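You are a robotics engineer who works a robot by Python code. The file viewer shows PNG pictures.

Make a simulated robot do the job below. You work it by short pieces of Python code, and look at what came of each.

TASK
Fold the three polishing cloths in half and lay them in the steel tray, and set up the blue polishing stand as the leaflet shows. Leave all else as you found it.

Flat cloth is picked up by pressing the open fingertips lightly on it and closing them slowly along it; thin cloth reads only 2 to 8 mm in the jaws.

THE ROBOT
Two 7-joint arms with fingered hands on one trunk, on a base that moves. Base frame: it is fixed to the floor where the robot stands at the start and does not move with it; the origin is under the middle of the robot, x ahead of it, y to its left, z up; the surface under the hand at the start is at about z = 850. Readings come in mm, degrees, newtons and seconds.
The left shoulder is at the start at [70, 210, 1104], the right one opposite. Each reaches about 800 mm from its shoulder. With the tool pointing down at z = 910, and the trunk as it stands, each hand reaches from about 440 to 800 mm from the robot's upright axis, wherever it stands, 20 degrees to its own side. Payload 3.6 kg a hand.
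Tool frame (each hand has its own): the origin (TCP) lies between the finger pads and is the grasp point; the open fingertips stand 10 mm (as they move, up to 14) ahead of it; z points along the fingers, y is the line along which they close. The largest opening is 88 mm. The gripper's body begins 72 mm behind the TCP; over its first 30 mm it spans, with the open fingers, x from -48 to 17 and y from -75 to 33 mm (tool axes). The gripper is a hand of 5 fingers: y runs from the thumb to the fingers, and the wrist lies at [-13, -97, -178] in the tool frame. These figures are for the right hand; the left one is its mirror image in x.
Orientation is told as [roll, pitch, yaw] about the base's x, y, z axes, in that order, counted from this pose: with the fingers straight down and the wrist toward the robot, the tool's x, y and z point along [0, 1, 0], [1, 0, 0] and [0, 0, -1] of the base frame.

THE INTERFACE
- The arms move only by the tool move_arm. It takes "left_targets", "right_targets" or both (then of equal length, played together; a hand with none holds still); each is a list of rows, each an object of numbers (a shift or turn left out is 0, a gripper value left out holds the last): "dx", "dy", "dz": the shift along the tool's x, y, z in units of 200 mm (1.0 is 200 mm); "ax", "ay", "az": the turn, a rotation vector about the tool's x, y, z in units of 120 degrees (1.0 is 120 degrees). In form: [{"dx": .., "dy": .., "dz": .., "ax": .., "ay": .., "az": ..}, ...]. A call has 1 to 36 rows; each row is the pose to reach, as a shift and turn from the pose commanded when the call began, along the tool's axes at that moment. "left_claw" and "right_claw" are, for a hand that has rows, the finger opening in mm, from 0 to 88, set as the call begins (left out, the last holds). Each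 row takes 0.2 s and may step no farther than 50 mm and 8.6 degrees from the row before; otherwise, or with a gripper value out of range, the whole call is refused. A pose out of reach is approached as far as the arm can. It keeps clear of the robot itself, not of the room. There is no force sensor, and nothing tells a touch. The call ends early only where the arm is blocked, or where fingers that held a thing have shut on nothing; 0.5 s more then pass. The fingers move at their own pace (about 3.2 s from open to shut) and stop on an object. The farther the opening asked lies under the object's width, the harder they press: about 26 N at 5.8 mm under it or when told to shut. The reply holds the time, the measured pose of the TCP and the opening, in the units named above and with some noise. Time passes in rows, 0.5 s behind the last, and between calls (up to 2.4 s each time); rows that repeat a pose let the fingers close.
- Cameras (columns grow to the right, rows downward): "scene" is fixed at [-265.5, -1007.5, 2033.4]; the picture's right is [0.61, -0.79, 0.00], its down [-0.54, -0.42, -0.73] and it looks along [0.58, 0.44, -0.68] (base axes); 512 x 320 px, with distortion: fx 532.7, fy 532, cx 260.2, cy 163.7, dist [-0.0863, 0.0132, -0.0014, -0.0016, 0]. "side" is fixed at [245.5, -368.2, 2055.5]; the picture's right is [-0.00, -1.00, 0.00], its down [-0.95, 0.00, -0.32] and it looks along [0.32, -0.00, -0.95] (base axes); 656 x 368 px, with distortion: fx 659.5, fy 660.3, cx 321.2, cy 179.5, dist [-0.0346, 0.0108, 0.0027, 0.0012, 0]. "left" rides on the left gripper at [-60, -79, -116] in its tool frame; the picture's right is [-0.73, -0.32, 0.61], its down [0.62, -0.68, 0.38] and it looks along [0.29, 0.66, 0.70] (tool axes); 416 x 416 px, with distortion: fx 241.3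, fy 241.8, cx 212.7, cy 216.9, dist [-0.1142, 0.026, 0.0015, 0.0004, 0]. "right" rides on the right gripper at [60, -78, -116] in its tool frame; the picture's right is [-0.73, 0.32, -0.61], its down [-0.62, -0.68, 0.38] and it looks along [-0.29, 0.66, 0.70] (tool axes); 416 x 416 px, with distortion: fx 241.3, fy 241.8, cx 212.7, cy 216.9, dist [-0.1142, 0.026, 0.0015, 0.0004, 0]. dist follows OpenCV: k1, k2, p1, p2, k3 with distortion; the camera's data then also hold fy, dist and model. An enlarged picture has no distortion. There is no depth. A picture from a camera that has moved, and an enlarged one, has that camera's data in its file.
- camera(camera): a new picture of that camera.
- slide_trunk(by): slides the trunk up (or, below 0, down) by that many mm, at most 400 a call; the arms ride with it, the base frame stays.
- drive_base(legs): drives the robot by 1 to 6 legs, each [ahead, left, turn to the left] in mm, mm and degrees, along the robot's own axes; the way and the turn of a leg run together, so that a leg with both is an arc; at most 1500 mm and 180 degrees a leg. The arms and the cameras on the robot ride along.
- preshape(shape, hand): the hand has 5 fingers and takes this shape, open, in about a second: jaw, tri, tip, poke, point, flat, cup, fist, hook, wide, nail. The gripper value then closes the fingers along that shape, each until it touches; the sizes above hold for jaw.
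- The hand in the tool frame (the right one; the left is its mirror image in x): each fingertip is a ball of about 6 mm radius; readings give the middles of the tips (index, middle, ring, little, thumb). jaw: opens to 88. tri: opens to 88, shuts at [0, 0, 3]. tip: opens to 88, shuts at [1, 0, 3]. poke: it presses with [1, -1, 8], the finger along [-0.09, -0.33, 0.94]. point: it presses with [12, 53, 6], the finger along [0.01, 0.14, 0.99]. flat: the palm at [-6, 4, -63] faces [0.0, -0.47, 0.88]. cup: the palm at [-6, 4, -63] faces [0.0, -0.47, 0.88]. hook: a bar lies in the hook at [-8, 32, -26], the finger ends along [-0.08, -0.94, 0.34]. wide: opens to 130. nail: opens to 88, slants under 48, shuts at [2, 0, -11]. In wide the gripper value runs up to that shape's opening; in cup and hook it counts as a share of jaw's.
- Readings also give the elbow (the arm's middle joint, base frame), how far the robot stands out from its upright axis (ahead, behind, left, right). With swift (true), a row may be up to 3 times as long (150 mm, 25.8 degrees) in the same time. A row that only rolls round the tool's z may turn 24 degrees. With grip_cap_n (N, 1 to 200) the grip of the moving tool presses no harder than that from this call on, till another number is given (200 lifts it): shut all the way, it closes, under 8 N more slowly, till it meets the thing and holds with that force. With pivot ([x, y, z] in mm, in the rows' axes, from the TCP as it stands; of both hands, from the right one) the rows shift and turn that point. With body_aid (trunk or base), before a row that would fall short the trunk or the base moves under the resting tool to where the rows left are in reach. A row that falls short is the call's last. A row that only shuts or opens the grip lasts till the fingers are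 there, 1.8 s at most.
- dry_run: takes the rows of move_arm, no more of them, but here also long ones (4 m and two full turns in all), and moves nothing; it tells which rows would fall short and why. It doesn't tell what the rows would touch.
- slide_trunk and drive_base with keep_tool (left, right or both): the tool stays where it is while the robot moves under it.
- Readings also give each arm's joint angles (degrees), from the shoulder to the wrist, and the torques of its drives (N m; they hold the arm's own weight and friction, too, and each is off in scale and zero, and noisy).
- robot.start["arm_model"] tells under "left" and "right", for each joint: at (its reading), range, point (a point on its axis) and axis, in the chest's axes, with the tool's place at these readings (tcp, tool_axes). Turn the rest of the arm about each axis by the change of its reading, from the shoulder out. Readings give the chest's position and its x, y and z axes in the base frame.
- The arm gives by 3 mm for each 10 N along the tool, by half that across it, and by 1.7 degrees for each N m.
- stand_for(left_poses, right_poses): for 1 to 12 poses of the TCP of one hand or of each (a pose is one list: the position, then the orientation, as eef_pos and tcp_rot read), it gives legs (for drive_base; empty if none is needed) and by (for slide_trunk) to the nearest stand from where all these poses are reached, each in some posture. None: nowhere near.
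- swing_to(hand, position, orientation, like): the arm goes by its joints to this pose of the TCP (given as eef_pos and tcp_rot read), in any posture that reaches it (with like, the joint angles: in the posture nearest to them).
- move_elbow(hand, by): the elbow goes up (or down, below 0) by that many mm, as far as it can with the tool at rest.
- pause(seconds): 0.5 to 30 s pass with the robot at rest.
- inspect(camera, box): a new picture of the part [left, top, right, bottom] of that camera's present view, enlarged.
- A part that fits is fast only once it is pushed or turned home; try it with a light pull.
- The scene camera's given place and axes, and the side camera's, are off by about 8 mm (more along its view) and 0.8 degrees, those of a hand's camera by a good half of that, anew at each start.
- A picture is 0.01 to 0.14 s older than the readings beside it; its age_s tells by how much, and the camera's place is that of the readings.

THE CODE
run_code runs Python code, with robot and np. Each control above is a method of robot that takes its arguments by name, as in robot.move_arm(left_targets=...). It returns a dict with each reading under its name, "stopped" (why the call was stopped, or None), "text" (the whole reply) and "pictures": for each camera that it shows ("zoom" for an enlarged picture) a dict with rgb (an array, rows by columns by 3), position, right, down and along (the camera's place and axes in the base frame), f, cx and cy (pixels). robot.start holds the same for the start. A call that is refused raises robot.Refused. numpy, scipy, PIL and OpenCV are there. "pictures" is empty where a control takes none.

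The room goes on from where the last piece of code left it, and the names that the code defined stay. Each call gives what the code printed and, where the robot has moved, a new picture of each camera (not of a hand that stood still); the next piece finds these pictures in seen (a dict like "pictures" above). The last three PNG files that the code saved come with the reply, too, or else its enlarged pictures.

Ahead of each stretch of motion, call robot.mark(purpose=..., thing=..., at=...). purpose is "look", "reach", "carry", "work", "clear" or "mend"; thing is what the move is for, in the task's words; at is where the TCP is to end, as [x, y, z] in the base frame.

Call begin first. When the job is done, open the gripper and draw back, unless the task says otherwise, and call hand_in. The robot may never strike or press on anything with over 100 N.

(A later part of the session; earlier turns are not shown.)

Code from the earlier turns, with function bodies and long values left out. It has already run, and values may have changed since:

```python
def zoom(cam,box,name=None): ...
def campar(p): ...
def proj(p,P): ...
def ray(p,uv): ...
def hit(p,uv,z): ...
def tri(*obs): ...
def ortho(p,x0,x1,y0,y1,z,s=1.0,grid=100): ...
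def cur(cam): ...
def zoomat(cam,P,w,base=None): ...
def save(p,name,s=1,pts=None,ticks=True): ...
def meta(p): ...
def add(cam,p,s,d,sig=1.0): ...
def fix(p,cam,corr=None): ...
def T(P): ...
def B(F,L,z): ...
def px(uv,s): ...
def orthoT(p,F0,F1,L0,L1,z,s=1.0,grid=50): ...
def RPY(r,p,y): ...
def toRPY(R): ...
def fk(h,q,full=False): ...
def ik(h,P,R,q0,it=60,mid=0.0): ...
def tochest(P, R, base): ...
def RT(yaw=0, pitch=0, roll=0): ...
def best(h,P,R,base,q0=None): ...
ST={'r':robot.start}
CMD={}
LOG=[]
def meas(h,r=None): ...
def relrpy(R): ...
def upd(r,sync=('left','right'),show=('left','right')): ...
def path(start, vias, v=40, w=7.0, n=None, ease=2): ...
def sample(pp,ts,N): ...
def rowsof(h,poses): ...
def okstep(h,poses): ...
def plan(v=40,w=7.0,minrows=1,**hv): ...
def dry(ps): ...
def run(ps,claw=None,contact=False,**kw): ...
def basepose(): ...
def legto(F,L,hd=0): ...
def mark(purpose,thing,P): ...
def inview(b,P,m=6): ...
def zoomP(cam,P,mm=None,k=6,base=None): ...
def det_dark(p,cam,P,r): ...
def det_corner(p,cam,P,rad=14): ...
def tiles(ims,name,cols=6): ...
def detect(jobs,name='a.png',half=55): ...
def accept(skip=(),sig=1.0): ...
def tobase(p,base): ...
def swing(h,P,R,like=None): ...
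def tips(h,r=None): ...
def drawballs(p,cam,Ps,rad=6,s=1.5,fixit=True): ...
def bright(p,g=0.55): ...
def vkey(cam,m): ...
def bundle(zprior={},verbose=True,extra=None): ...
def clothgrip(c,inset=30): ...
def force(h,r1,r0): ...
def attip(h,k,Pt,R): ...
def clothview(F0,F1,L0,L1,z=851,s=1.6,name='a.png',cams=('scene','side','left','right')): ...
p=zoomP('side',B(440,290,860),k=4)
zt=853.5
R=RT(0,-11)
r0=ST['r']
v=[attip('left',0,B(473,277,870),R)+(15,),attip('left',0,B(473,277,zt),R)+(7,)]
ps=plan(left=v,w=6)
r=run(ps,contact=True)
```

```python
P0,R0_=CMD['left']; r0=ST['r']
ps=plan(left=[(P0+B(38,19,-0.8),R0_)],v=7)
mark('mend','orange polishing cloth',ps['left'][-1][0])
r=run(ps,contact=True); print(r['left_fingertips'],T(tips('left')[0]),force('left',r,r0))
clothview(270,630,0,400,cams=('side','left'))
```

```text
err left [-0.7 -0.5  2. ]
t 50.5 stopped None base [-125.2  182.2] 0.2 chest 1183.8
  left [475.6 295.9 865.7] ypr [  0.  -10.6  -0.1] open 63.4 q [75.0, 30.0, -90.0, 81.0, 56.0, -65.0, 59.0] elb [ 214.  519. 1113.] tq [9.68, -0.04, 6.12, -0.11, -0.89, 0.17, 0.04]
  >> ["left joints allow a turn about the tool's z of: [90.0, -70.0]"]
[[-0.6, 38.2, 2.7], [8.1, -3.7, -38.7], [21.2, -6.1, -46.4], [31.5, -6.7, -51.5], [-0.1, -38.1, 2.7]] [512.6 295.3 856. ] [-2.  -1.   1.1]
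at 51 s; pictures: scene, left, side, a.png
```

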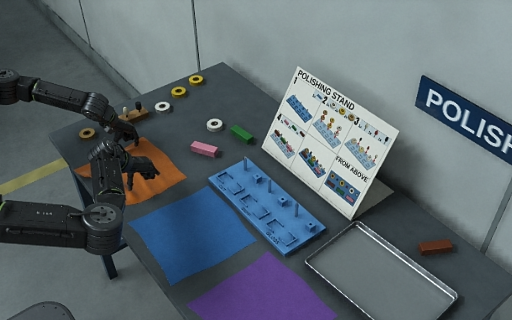

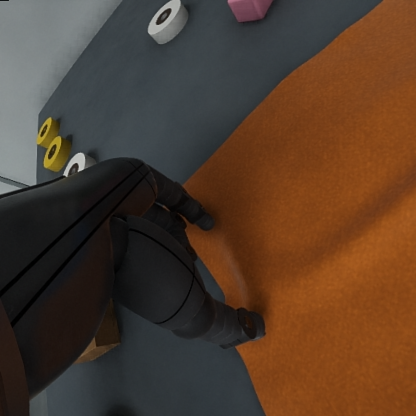

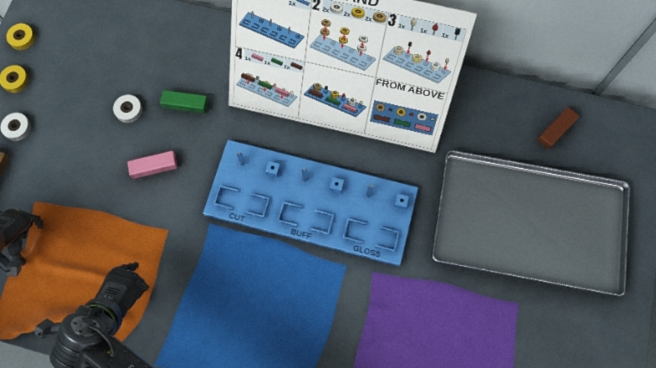

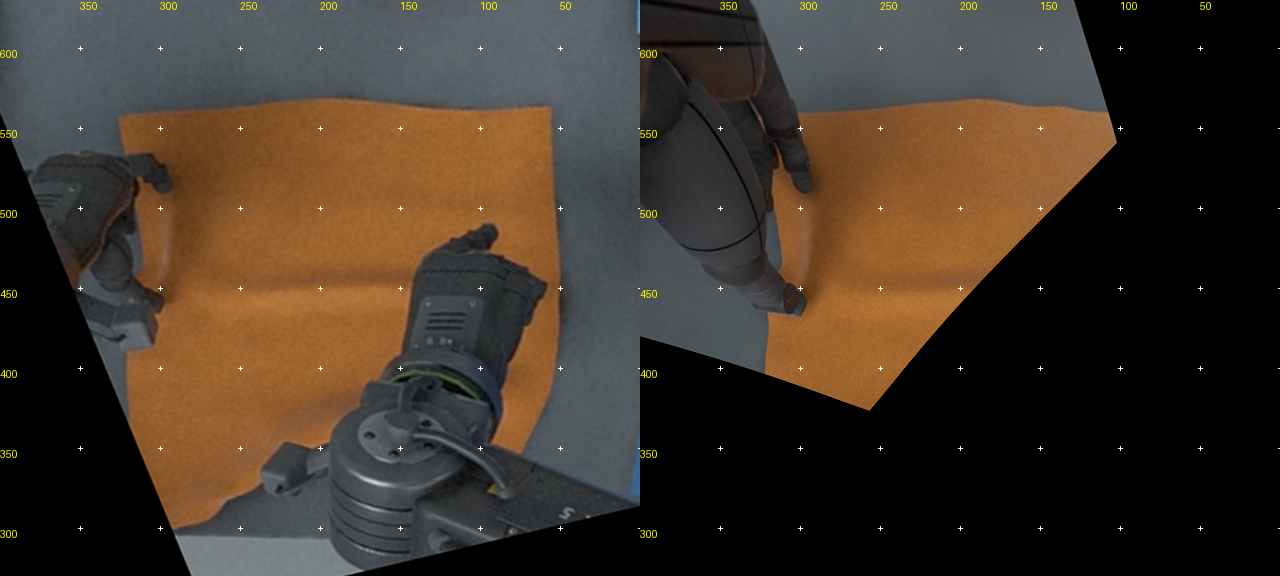

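```python
r0=ST['r']; R=RT(0.8,1.2)
aL=B(425.5,296,858.3); aR=B(428.5,75,858.3)
mark('reach','orange polishing cloth',aL)
ps=plan(left=[(B(473,296,880),RT(0,-9),12),(B(428,296,874),R,20),(aL,R,6)],right=[(B(429,76,897),RT(0.4,1.6),12),(B(428.5,75,874),R,20),(aR,R,6)],w=6)
r=run(ps,claw={'left':None,'right':60},contact=True)
for h in('left','right'): print(force(h,r,LOG[4]),r[h+'_fingertips'],T(tips(h)[0]),T(tips(h)[4]))
ims=[]
for h in ['right','left']:
    p=zoomP(h,meas(h)[0],k=2.2); ims.append(save(bright(p,0.65),None,1.5))
tiles(ims,'a.png',2)
```

```text
err left [-0.2  0.2  1.7]
  err right [ 0.5 -0.2  2.4]
t 53.5 stopped None base [-125.2  182.2] 0.2 chest 1184.2
  left [425.3 296.2 860. ] ypr [ 0.7  1.2 -0.2] open 61.7 q [72.0, 38.0, -94.0, 104.0, 34.0, -68.0, 80.0] elb [ 187.  559. 1101.] tq [8.28, -0.86, 6.49, 0.62, -0.42, 0.31, 0.05]
  right [429.   74.8 860.7] ypr [0.4 1.2 0.2] open 58.7 q [67.0, 38.0, -87.0, 103.0, 32.0, -70.0, 75.0] elb [ 185. -192. 1083.] tq [10.23, 1.08, 3.65, 1.29, 0.1, -0.07, -0.1]
  >> ["left joints allow a turn about the tool's z of: [50.0, -100.0]", "right joints allow a turn about the tool's z of: [100.0, -130.0]"]
[-1.7  0.7  5.1] [[0.1, 36.0, 3.1], [8.1, -3.7, -38.7], [21.2, -6.1, -46.4], [31.5, -6.7, -51.5], [-0.1, -38.1, 2.7]] [461.4 296.7 857.7] [387.3 295.6 856.5]
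[-1.1 -0.6  7.8] [[-0.1, 36.5, 2.7], [-7.8, -2.6, -38.7], [-20.6, -6.3, -45.6], [-30.5, -6.7, -52.3], [0.0, -36.0, 3.2]] [465.5  75.  858.8] [393.1  74.6 856.7]
at 54 s; pictures: scene, right, left, side, a.png
```

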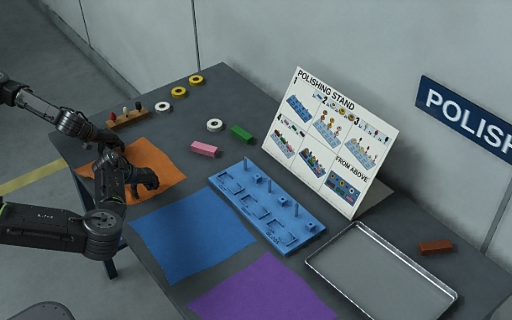

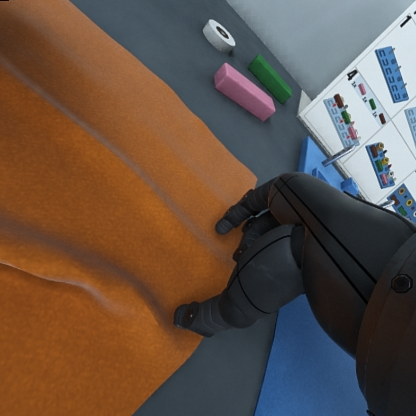

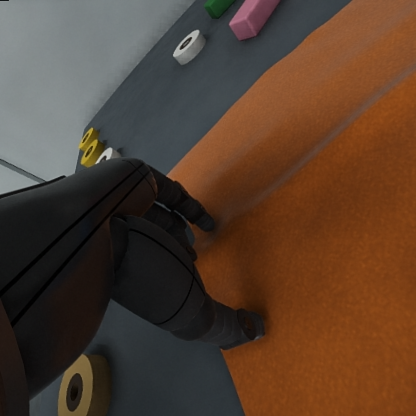

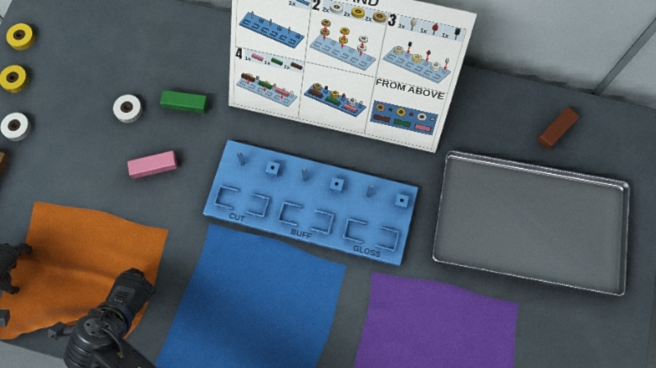

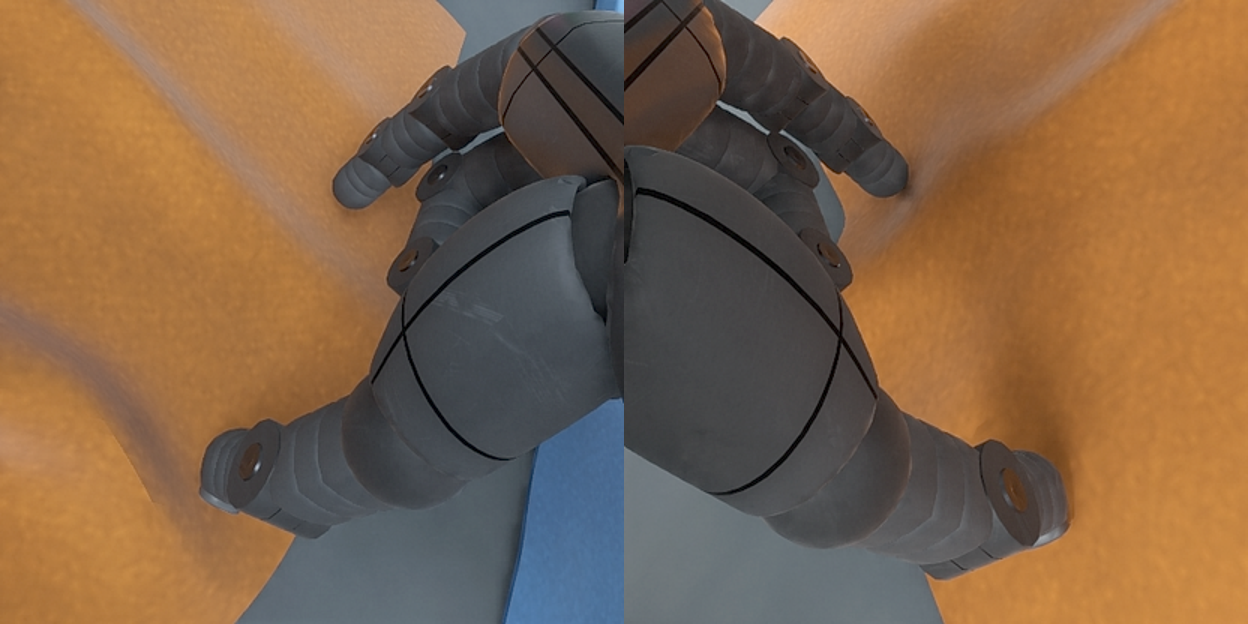

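```python
mark('work','orange polishing cloth',aL+B(30,0,0))
ps={}
for h,a,p1 in(('left',aL,0.6),('right',aR,0.2)):
    ps[h]=[(a+B(18*s,0,-0.3*s+(0.3 if h=='right' else 0)),RT(0.8,1.2+(p1-1.2)*min(1,2*s))) for s in np.linspace(1/6,1,6)]
r=run(ps,claw=24,contact=True,grip_cap_n=12)
for h in('left','right'): print(force(h,r,LOG[4]),r[h+'_fingertips'],T(tips(h)[0]),T(tips(h)[4]))
def handzoom(k=2.2,hs=('right','left'),name='a.png'):
    ims=[]
    for h in hs:
        p=zoomP(h,meas(h)[0],k=k); ims.append(save(bright(p,0.65),None,1.5))
    tiles(ims,name,2)
handzoom()
clothview(270,630,0,400,cams=('scene','side'),name='b.png')
```

```text
err left [-0.  -0.1  1.4]
  err right [ 0.1 -0.3  0.9]
t 55.3 stopped None base [-125.1  182.2] 0.2 chest 1184.1
  left [443.5 295.9 859.4] ypr [ 0.7  0.7 -0.2] open 13.9 q [72.0, 36.0, -93.0, 99.0, 36.0, -66.0, 77.0] elb [ 193.  551. 1101.] tq [9.68, -0.05, 7.67, 0.4, -0.54, 0.28, 0.0]
  right [446.6  74.7 859.2] ypr [0.8 0.4 0.2] open 12.5 q [67.0, 36.0, -86.0, 98.0, 35.0, -67.0, 72.0] elb [ 191. -183. 1083.] tq [11.94, 0.89, 4.9, 1.46, -0.38, 0.13, 0.04]
  >> ["left joints allow a turn about the tool's z of: [50.0, -90.0]", "right joints allow a turn about the tool's z of: [90.0, -120.0]"]
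[-1.7 -0.8  1.8] [[-2.0, 1.9, 0.7], [6.8, -2.7, -47.0], [19.4, -6.7, -52.4], [30.6, -7.1, -57.2], [-0.1, -15.7, 0.9]] [445.4 293.9 858.7] [427.8 295.6 858.3]
[-2.3 -0.9  5. ] [[2.2, 4.0, 2.2], [-6.7, -2.1, -48.1], [-20.9, -5.7, -53.7], [-31.2, -5.8, -58.0], [0.4, -10.2, 1.9]] [450.6  77.  857. ] [436.4  75.  857.2]
at 56 s; pictures: scene, right, left, side, a.png, b.png
```

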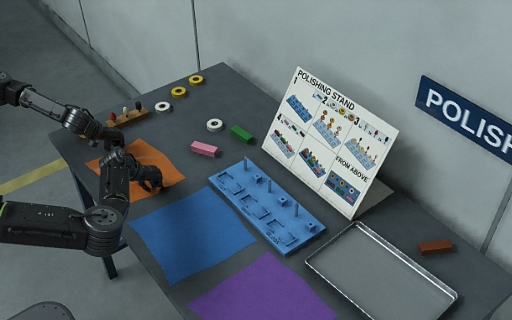

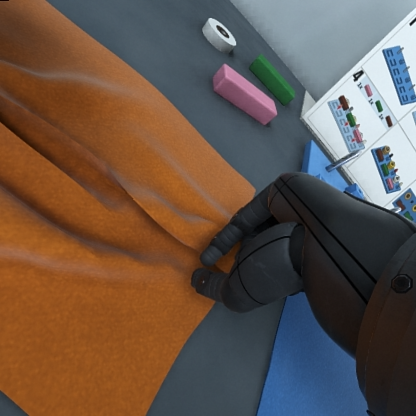

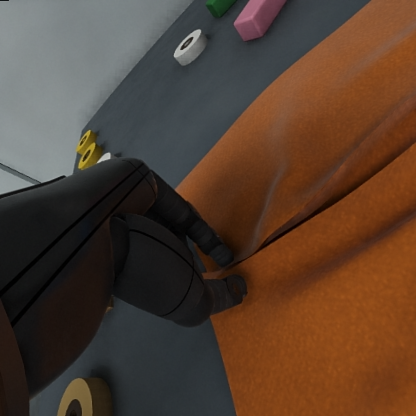

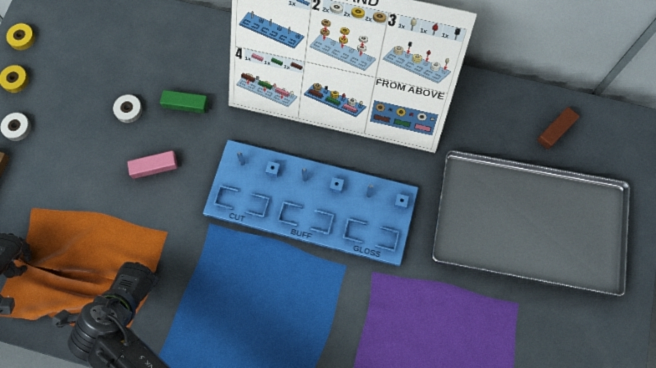

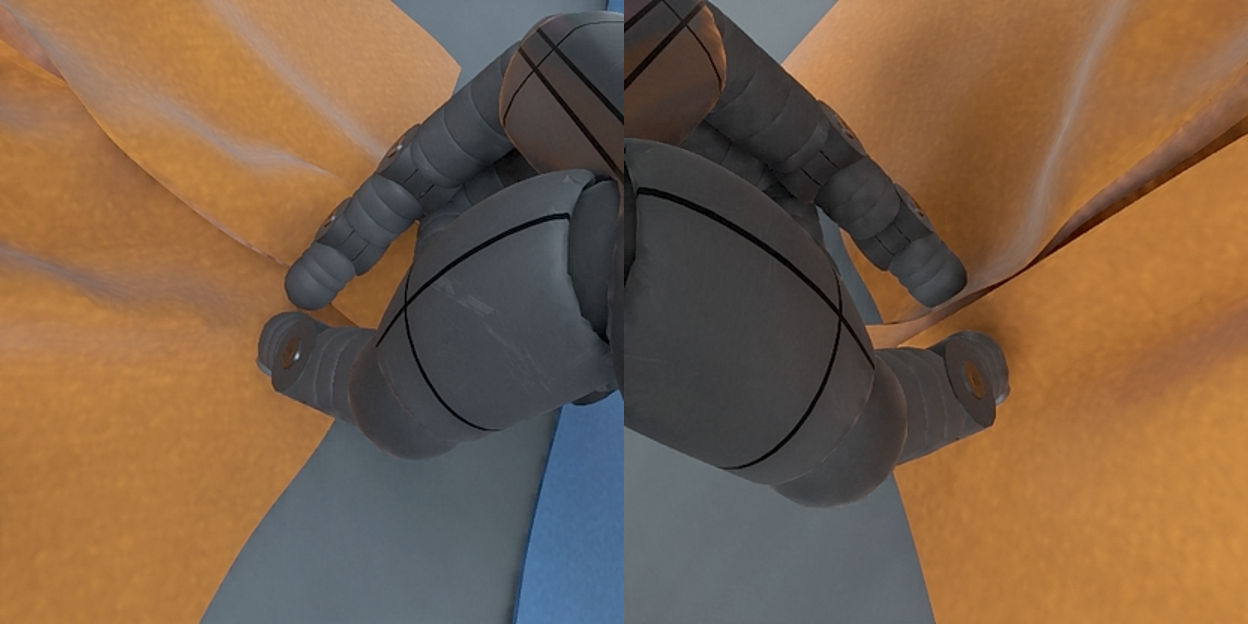

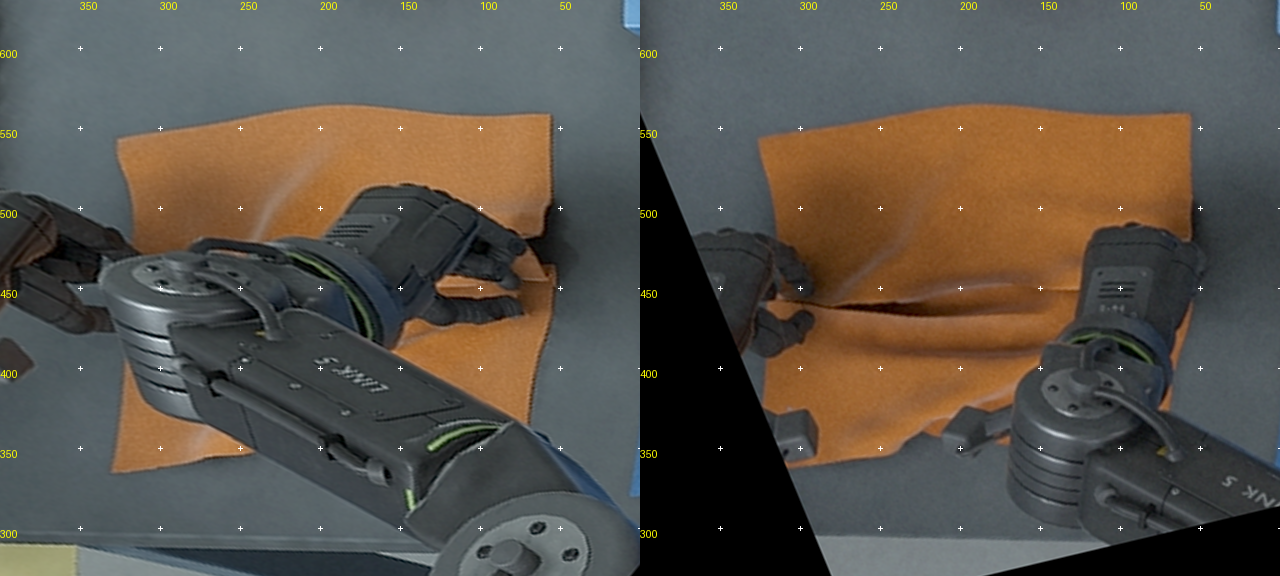

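```python
def at(y,z,Pt,R): return (Pt-R@np.array([0,y,z]),R)
R=RT(0,-11); vias={}
for h,L in(('left',298),('right',80)):
    P0=T(CMD[h][0])
    vias[h]=[(B(P0[0]+2,P0[1],888),RT(0,-2),10),at(37,3,B(503,L,876),R)+(8,),at(37,3,B(503,L,853.5),R)+(7,)]
ps=plan(w=5,**vias)
mark('mend','orange polishing cloth',ps['left'][-1][0])
r=run(ps,claw=60,contact=True,grip_cap_n=200)
for h in('left','right'): print(force(h,r,LOG[4]),r[h+'_fingertips'],T(tips(h)[0]),T(tips(h)[4]))
clothview(270,630,0,400)
```

```text
err left [-0.3  0.   2.4]
  err right [1.2 0.1 4.4]
t 58.5 stopped None base [-125.2  182.2] 0.2 chest 1184.2
  left [466.9 298.  865.9] ypr [  0.1 -10.5  -0.3] open 59.6 q [76.0, 31.0, -91.0, 84.0, 55.0, -66.0, 61.0] elb [ 211.  526. 1114.] tq [8.68, -0.66, 5.79, 0.64, -0.07, 0.08, 0.04]
  right [468.5  80.1 867.9] ypr [ -0.1 -10.    0.2] open 58.8 q [72.0, 29.0, -85.0, 84.0, 51.0, -70.0, 60.0] elb [ 212. -153. 1097.] tq [8.4, 0.14, 1.78, 1.16, 0.56, -0.28, 0.0]
  >> ["left joints allow a turn about the tool's z of: [90.0, -70.0]", "right joints allow a turn about the tool's z of: [70.0, -90.0]"]
[ 0.1 -0.5  3.7] [[0.3, 36.4, 3.3], [8.0, -2.9, -39.8], [21.5, -6.0, -47.5], [29.5, -7.6, -51.9], [-0.3, -36.2, 2.6]] [502.1 298.4 856. ] [430.9 297.7 869.9]
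[-0.9 -1.7 11.8] [[-1.1, 36.3, 2.7], [-7.3, -2.2, -40.0], [-21.2, -5.4, -45.5], [-30.2, -6.8, -52.4], [-0.4, -36.5, 2.0]] [503.7  78.9 858.9] [432.2  79.7 872.3]
at 59 s; pictures: scene, right, left, side, a.png
```

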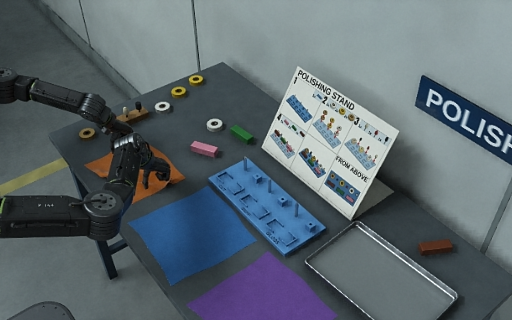

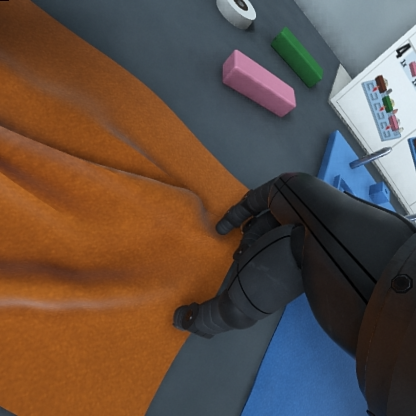

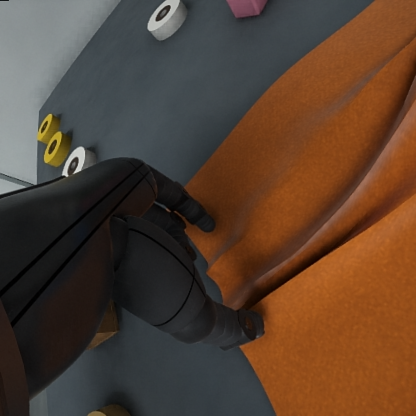

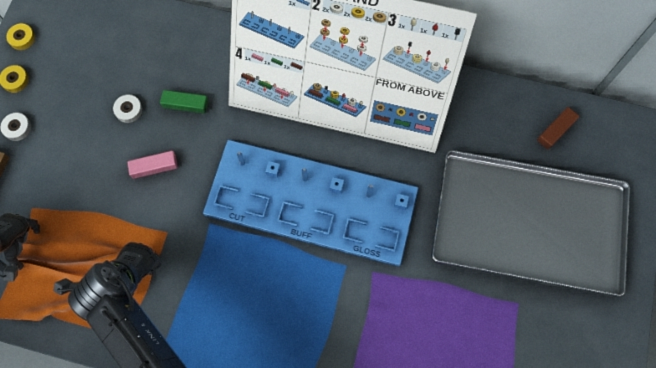

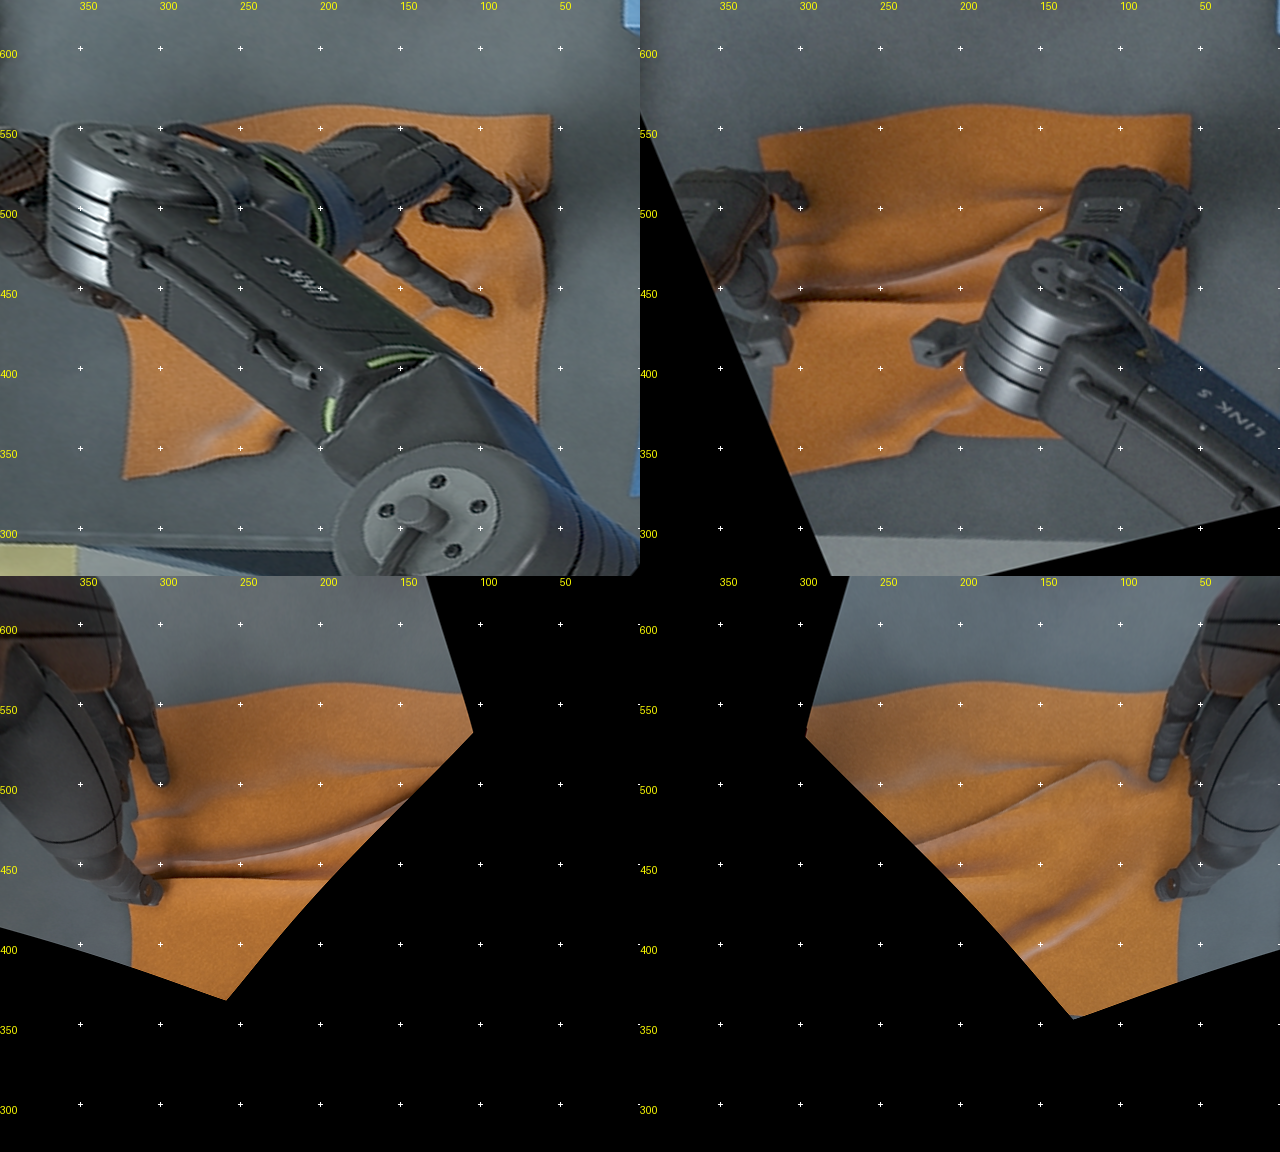

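```python
mark('mend','orange polishing cloth',B(555,80,864))
ps=plan(right=[at(36.3,2.7,B(506,80,874),R)+(12,),at(36.3,2.7,B(538,80,872),R)+(15,),at(36.3,2.7,B(541,80,853.8),R)+(8,)])
r=run(ps,contact=True); print(T(tips('right')[0]))
ps=plan(left=[(CMD['left'][0]+B(58,1,-0.4),R)],right=[(CMD['right'][0]+B(62,0,-0.4),R)],v=9); dry(ps)
r=run(ps,contact=True)
for h in('left','right'): print(force(h,r,LOG[4]),r[h+'_fingertips'],T(tips(h)[0]),T(tips(h)[4]))
clothview(290,650,0,400)
```

```text
err right [ 0.6 -0.3  3.1]
t 60.5 stopped None base [-125.2  182.2] 0.2 chest 1184.9
  right [506.5  79.7 866.5] ypr [ -0.1 -10.4   0.1] open 58.4 q [73.0, 24.0, -84.0, 71.0, 54.0, -66.0, 53.0] elb [ 224. -125. 1100.] tq [11.67, 0.22, 3.17, 0.72, 0.03, -0.08, 0.03]
  >> ["right joints allow a turn about the tool's z of: [60.0, -70.0]"]
[540.6  79.4 857.8]
rows 8 ['every row is in reach']
  err left [-1.3  0.1  2.4]
  err right [-0.  -0.1  3.8]
t 62.8 stopped None base [-125.2  182.2] 0.2 chest 1183.7
  left [524.  299.1 865.5] ypr [  0.  -10.5  -0.3] open 58.8 q [77.0, 22.0, -91.0, 64.0, 62.0, -60.0, 49.0] elb [ 229.  482. 1116.] tq [10.56, 0.04, 5.67, 0.22, -0.61, 0.46, 0.06]
  right [567.8  79.9 866.8] ypr [ -0.1 -10.2   0.1] open 61.6 q [74.0, 10.0, -81.0, 40.0, 60.0, -60.0, 35.0] elb [ 241.  -53. 1105.] tq [12.44, 0.59, 1.87, 0.8, -0.28, 0.32, 0.05]
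  >> ["left joints allow a turn about the tool's z of: [60.0, -60.0]", "right joints allow a turn about the tool's z of: [30.0, -30.0]"]
[-1.6 -1.6  1.6] [[-0.4, 36.4, 3.3], [8.0, -2.9, -39.8], [21.5, -6.0, -47.5], [29.5, -7.6, -51.9], [-0.3, -36.2, 2.6]] [559.1 298.7 855.6] [487.9 298.8 869.5]
[-3.9 -0.2  6.1] [[0.4, 36.5, 2.7], [-7.3, -2.2, -40.0], [-21.2, -5.4, -45.5], [-30.2, -6.8, -52.4], [-0.4, -36.5, 2.0]] [603.3  80.2 857.7] [531.6  79.5 871.3]
at 63 s; pictures: scene, right, left, side, a.png
```

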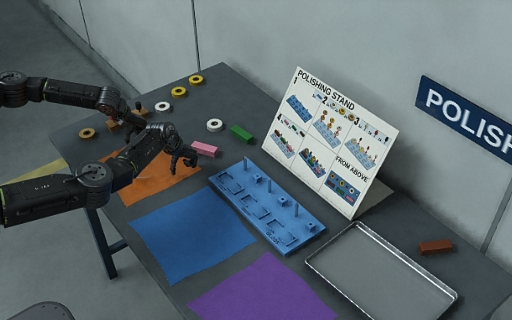

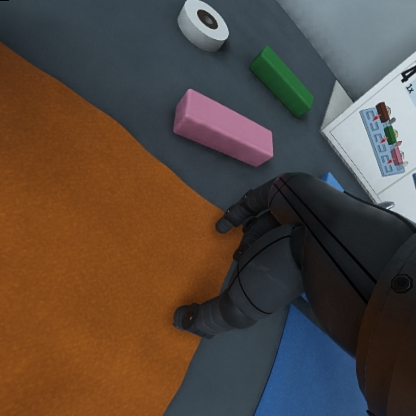

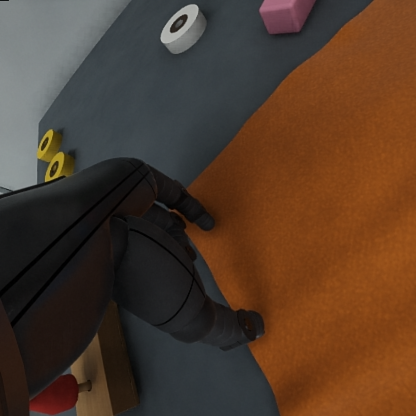

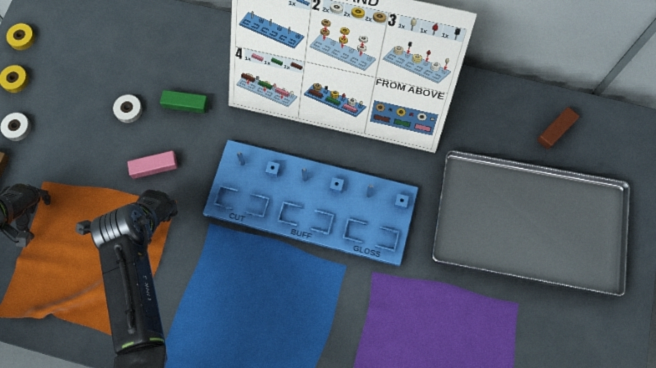

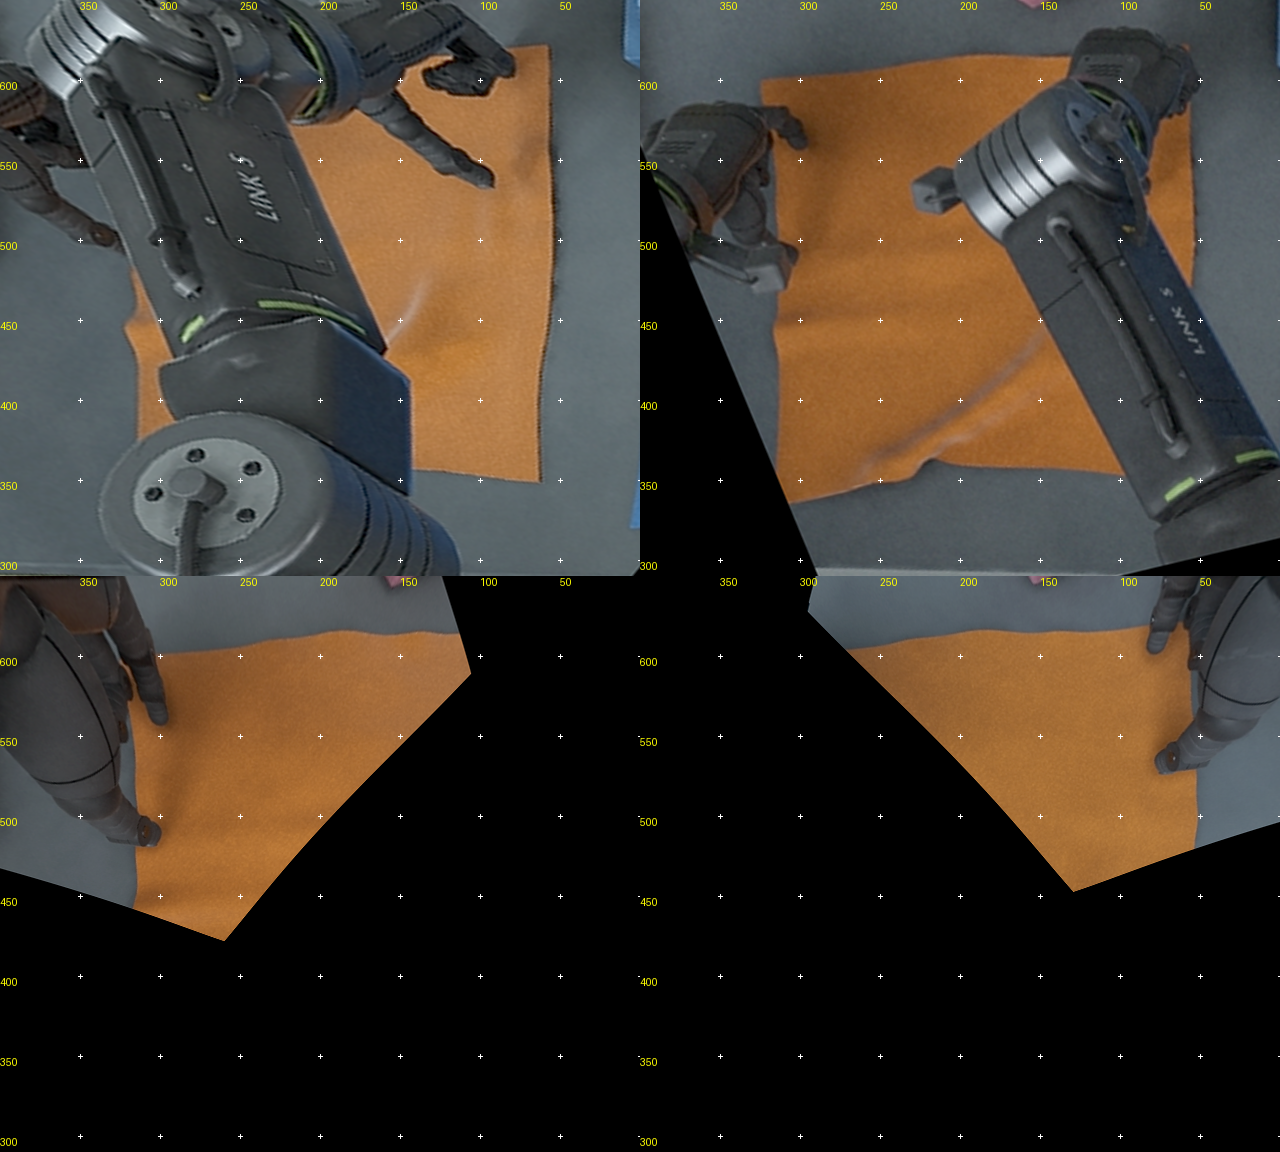

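```python
R=RT(3.5,0)
aL=B(467,292,855.1); aR=B(483.5,80,856.0)
mark('reach','orange polishing cloth',aL)
ps=plan(left=[(B(522,299,882),RT(0,-9),12),(B(469,292,876),R,22),(aL,R,7)],right=[(B(565,80,882),RT(0,-9),12),(B(486,80,876),R,22),(aR,R,7)],w=6)
r=run(ps,contact=True)
for h in('left','right'): print(force(h,r,LOG[4]),r[h+'_fingertips'],T(tips(h)[0]),T(tips(h)[4]))
handzoom()
```

```text
err left [-0.3  0.   3.7]
  err right [ 0.1 -0.1  3.7]
t 65.5 stopped None base [-125.2  182.2] 0.2 chest 1184.9
  left [466.7 292.  858.8] ypr [ 3.3 -0.1 -0. ] open 58.9 q [74.0, 32.0, -94.0, 91.0, 39.0, -65.0, 76.0] elb [ 205.  533. 1107.] tq [7.65, -1.37, 4.36, 0.47, 0.32, 0.1, 0.01]
  right [483.6  79.9 859.7] ypr [ 3.2 -0.   0.2] open 60.3 q [69.0, 31.0, -86.0, 87.0, 40.0, -62.0, 64.0] elb [ 205. -163. 1088.] tq [10.08, 0.82, 2.75, 1.11, 0.23, -0.2, -0.06]
  >> ["left joints allow a turn about the tool's z of: [110.0, -80.0]", "right joints allow a turn about the tool's z of: [90.0, -100.0]"]
[-1.4  0.8  7.4] [[-0.4, 36.4, 3.3], [8.0, -2.9, -39.8], [21.5, -6.0, -47.5], [29.5, -7.6, -51.9], [0.0, -36.4, 1.7]] [503.1 293.7 855.4] [430.4 289.9 857.2]
[-1.9 -0.9  8.9] [[0.4, 36.5, 2.7], [-7.3, -2.2, -40.0], [-21.2, -5.4, -45.5], [-30.2, -6.8, -52.4], [-0.4, -36.5, 2.0]] [520.   82.4 857. ] [447.2  77.5 857.7]
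at 65 s; pictures: scene, right, left, side, a.png
```

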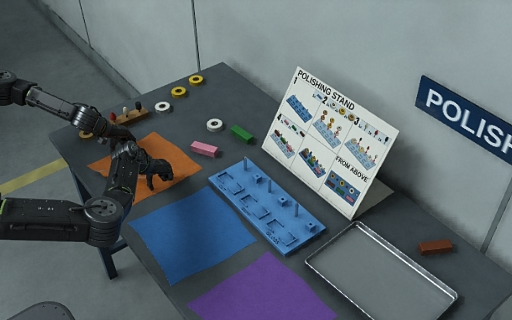

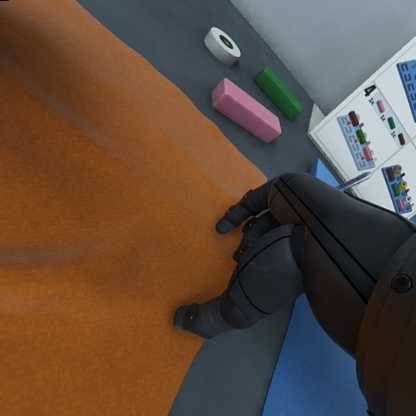

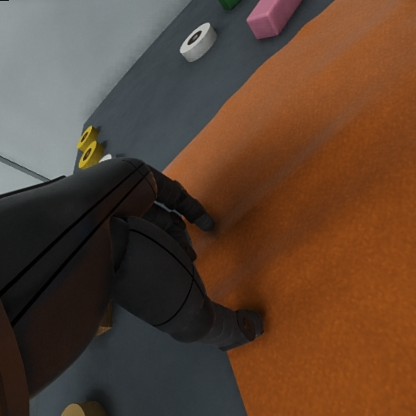

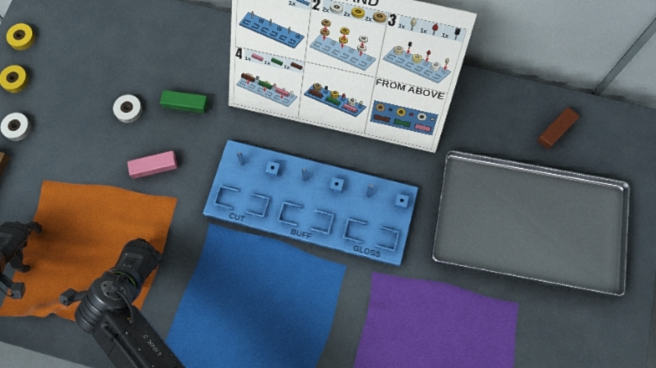

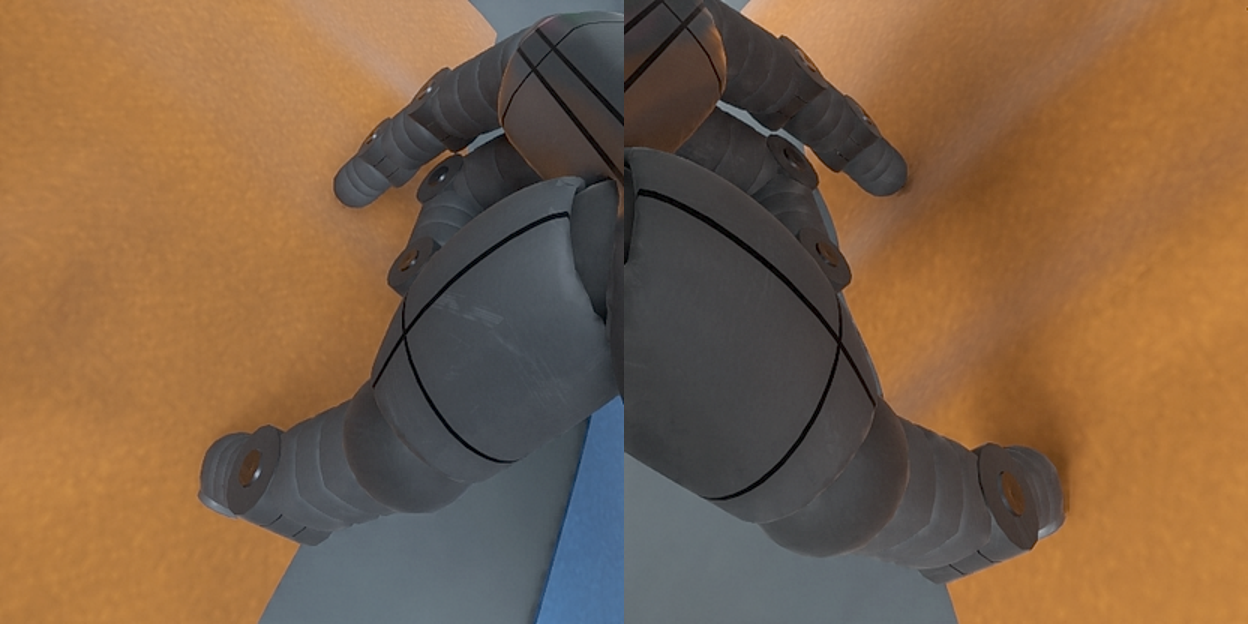

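```python
mark('work','orange polishing cloth',aL)
ps={h:[(a+B(0,0,-0.5),R)]*2 for h,a in(('left',aL),('right',aR))}
r=run(ps,claw=0,contact=True,grip_cap_n=15)
for h in('left','right'): print(force(h,r,LOG[4]),r[h+'_fingertips'],T(tips(h)[0]),T(tips(h)[4]))
handzoom()
clothview(290,650,0,400,cams=('scene','side'),name='b.png')
```

```text
err left [-1.4 -0.3  4. ]
  err right [-1.6 -0.3  3.2]
t 68.5 stopped None base [-125.2  182.2] 0.2 chest 1184.7
  left [465.6 291.7 858.6] ypr [3.3 0.1 0. ] open 10.5 q [74.0, 32.0, -94.0, 91.0, 39.0, -65.0, 77.0] elb [ 204.  532. 1106.] tq [8.5, -0.03, 5.62, 0.57, -0.23, 0.15, 0.04]
  right [481.9  79.7 858.7] ypr [ 3.2 -0.1  0.2] open 15.3 q [69.0, 31.0, -86.0, 87.0, 40.0, -62.0, 64.0] elb [ 204. -163. 1088.] tq [11.47, 1.72, 3.99, 0.75, -0.49, 0.26, 0.04]
  >> ["left joints allow a turn about the tool's z of: [110.0, -80.0]", "right joints allow a turn about the tool's z of: [90.0, -100.0]"]
[-0.2 -1.2  4.1] [[-3.3, 2.0, 0.0], [6.5, -1.9, -48.7], [21.0, -5.0, -54.1], [30.7, -4.6, -58.5], [-1.2, -10.7, 0.9]] [467.7 288.6 858.6] [454.9 289.9 857.7]
[-4.1 -0.1  7.1] [[3.7, 1.5, -0.2], [-6.9, -3.0, -48.2], [-19.3, -6.3, -52.9], [-29.8, -7.3, -57.5], [0.9, -11.0, 0.6]] [483.2  83.5 858.9] [470.9  80.  858.1]
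at 69 s; pictures: scene, right, left, side, a.png, b.png
```

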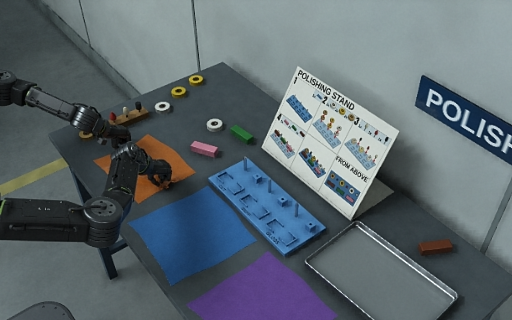

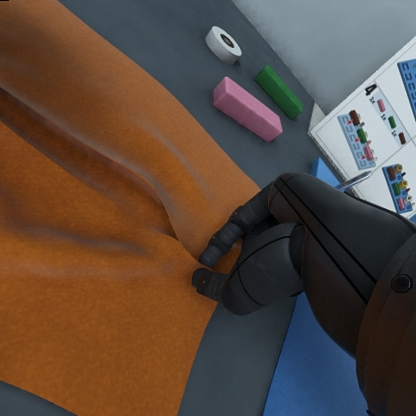

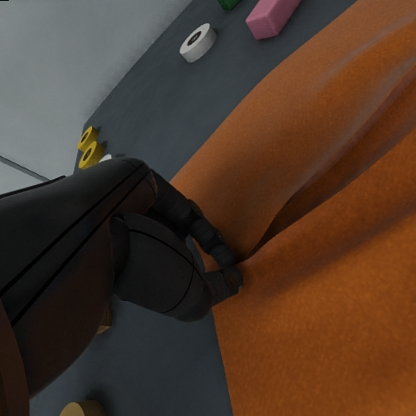

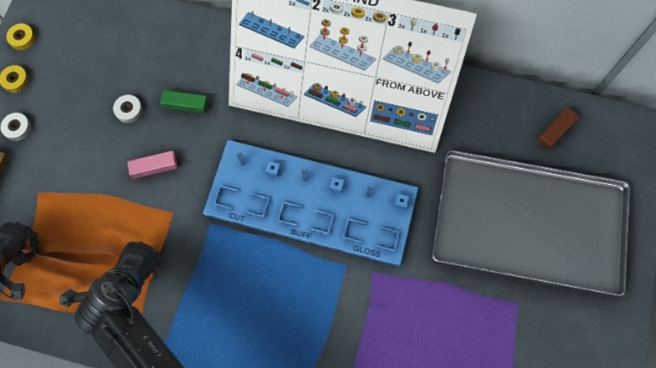

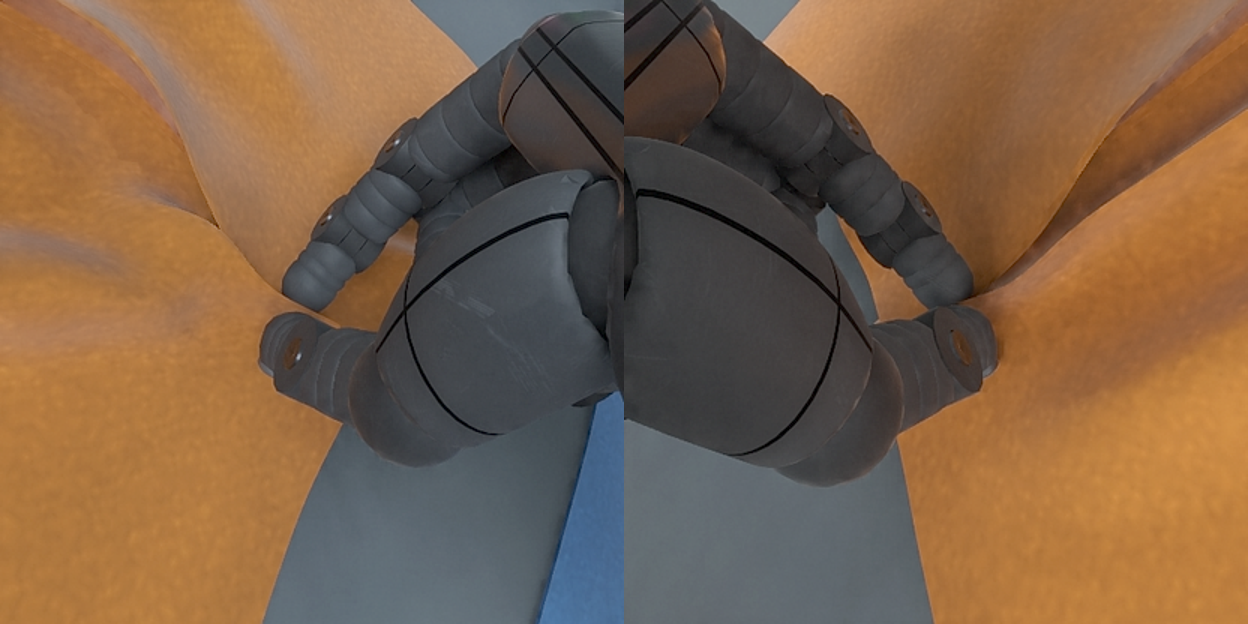

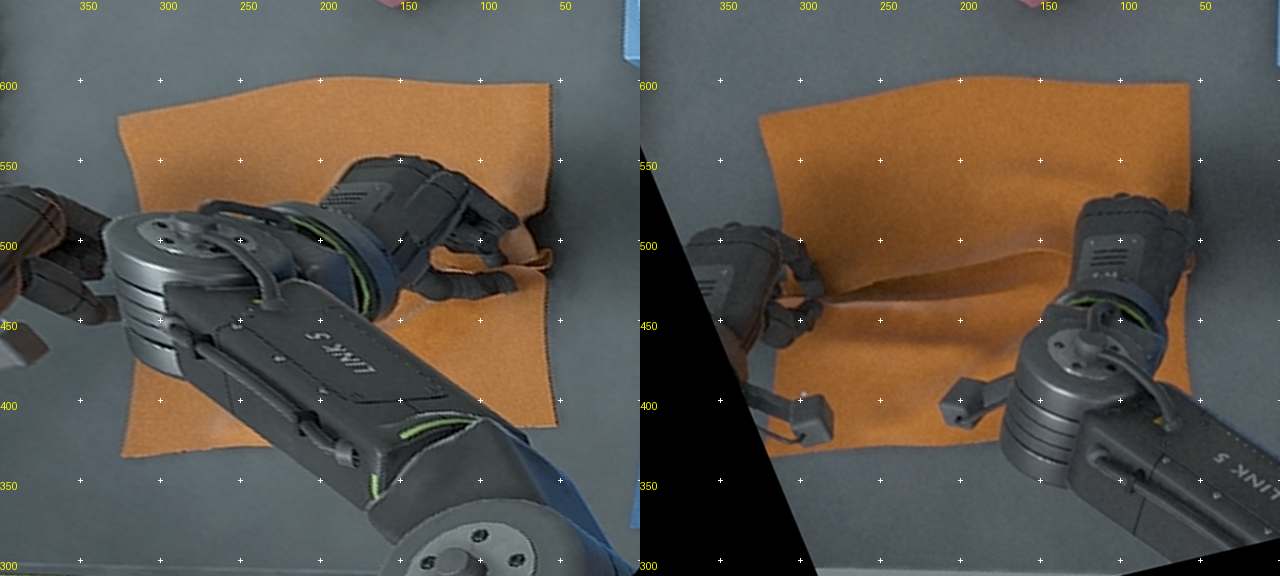

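```python
handzoom(k=6)
p=zoomP('scene',meas('right')[0],k=6); save(bright(p,0.6),'b.png',2.3)
p=zoomP('side',meas('left')[0],k=6); save(bright(p,0.6),'c.png',2)
```

```text
at 69 s; pictures: a.png, b.png, c.png
```

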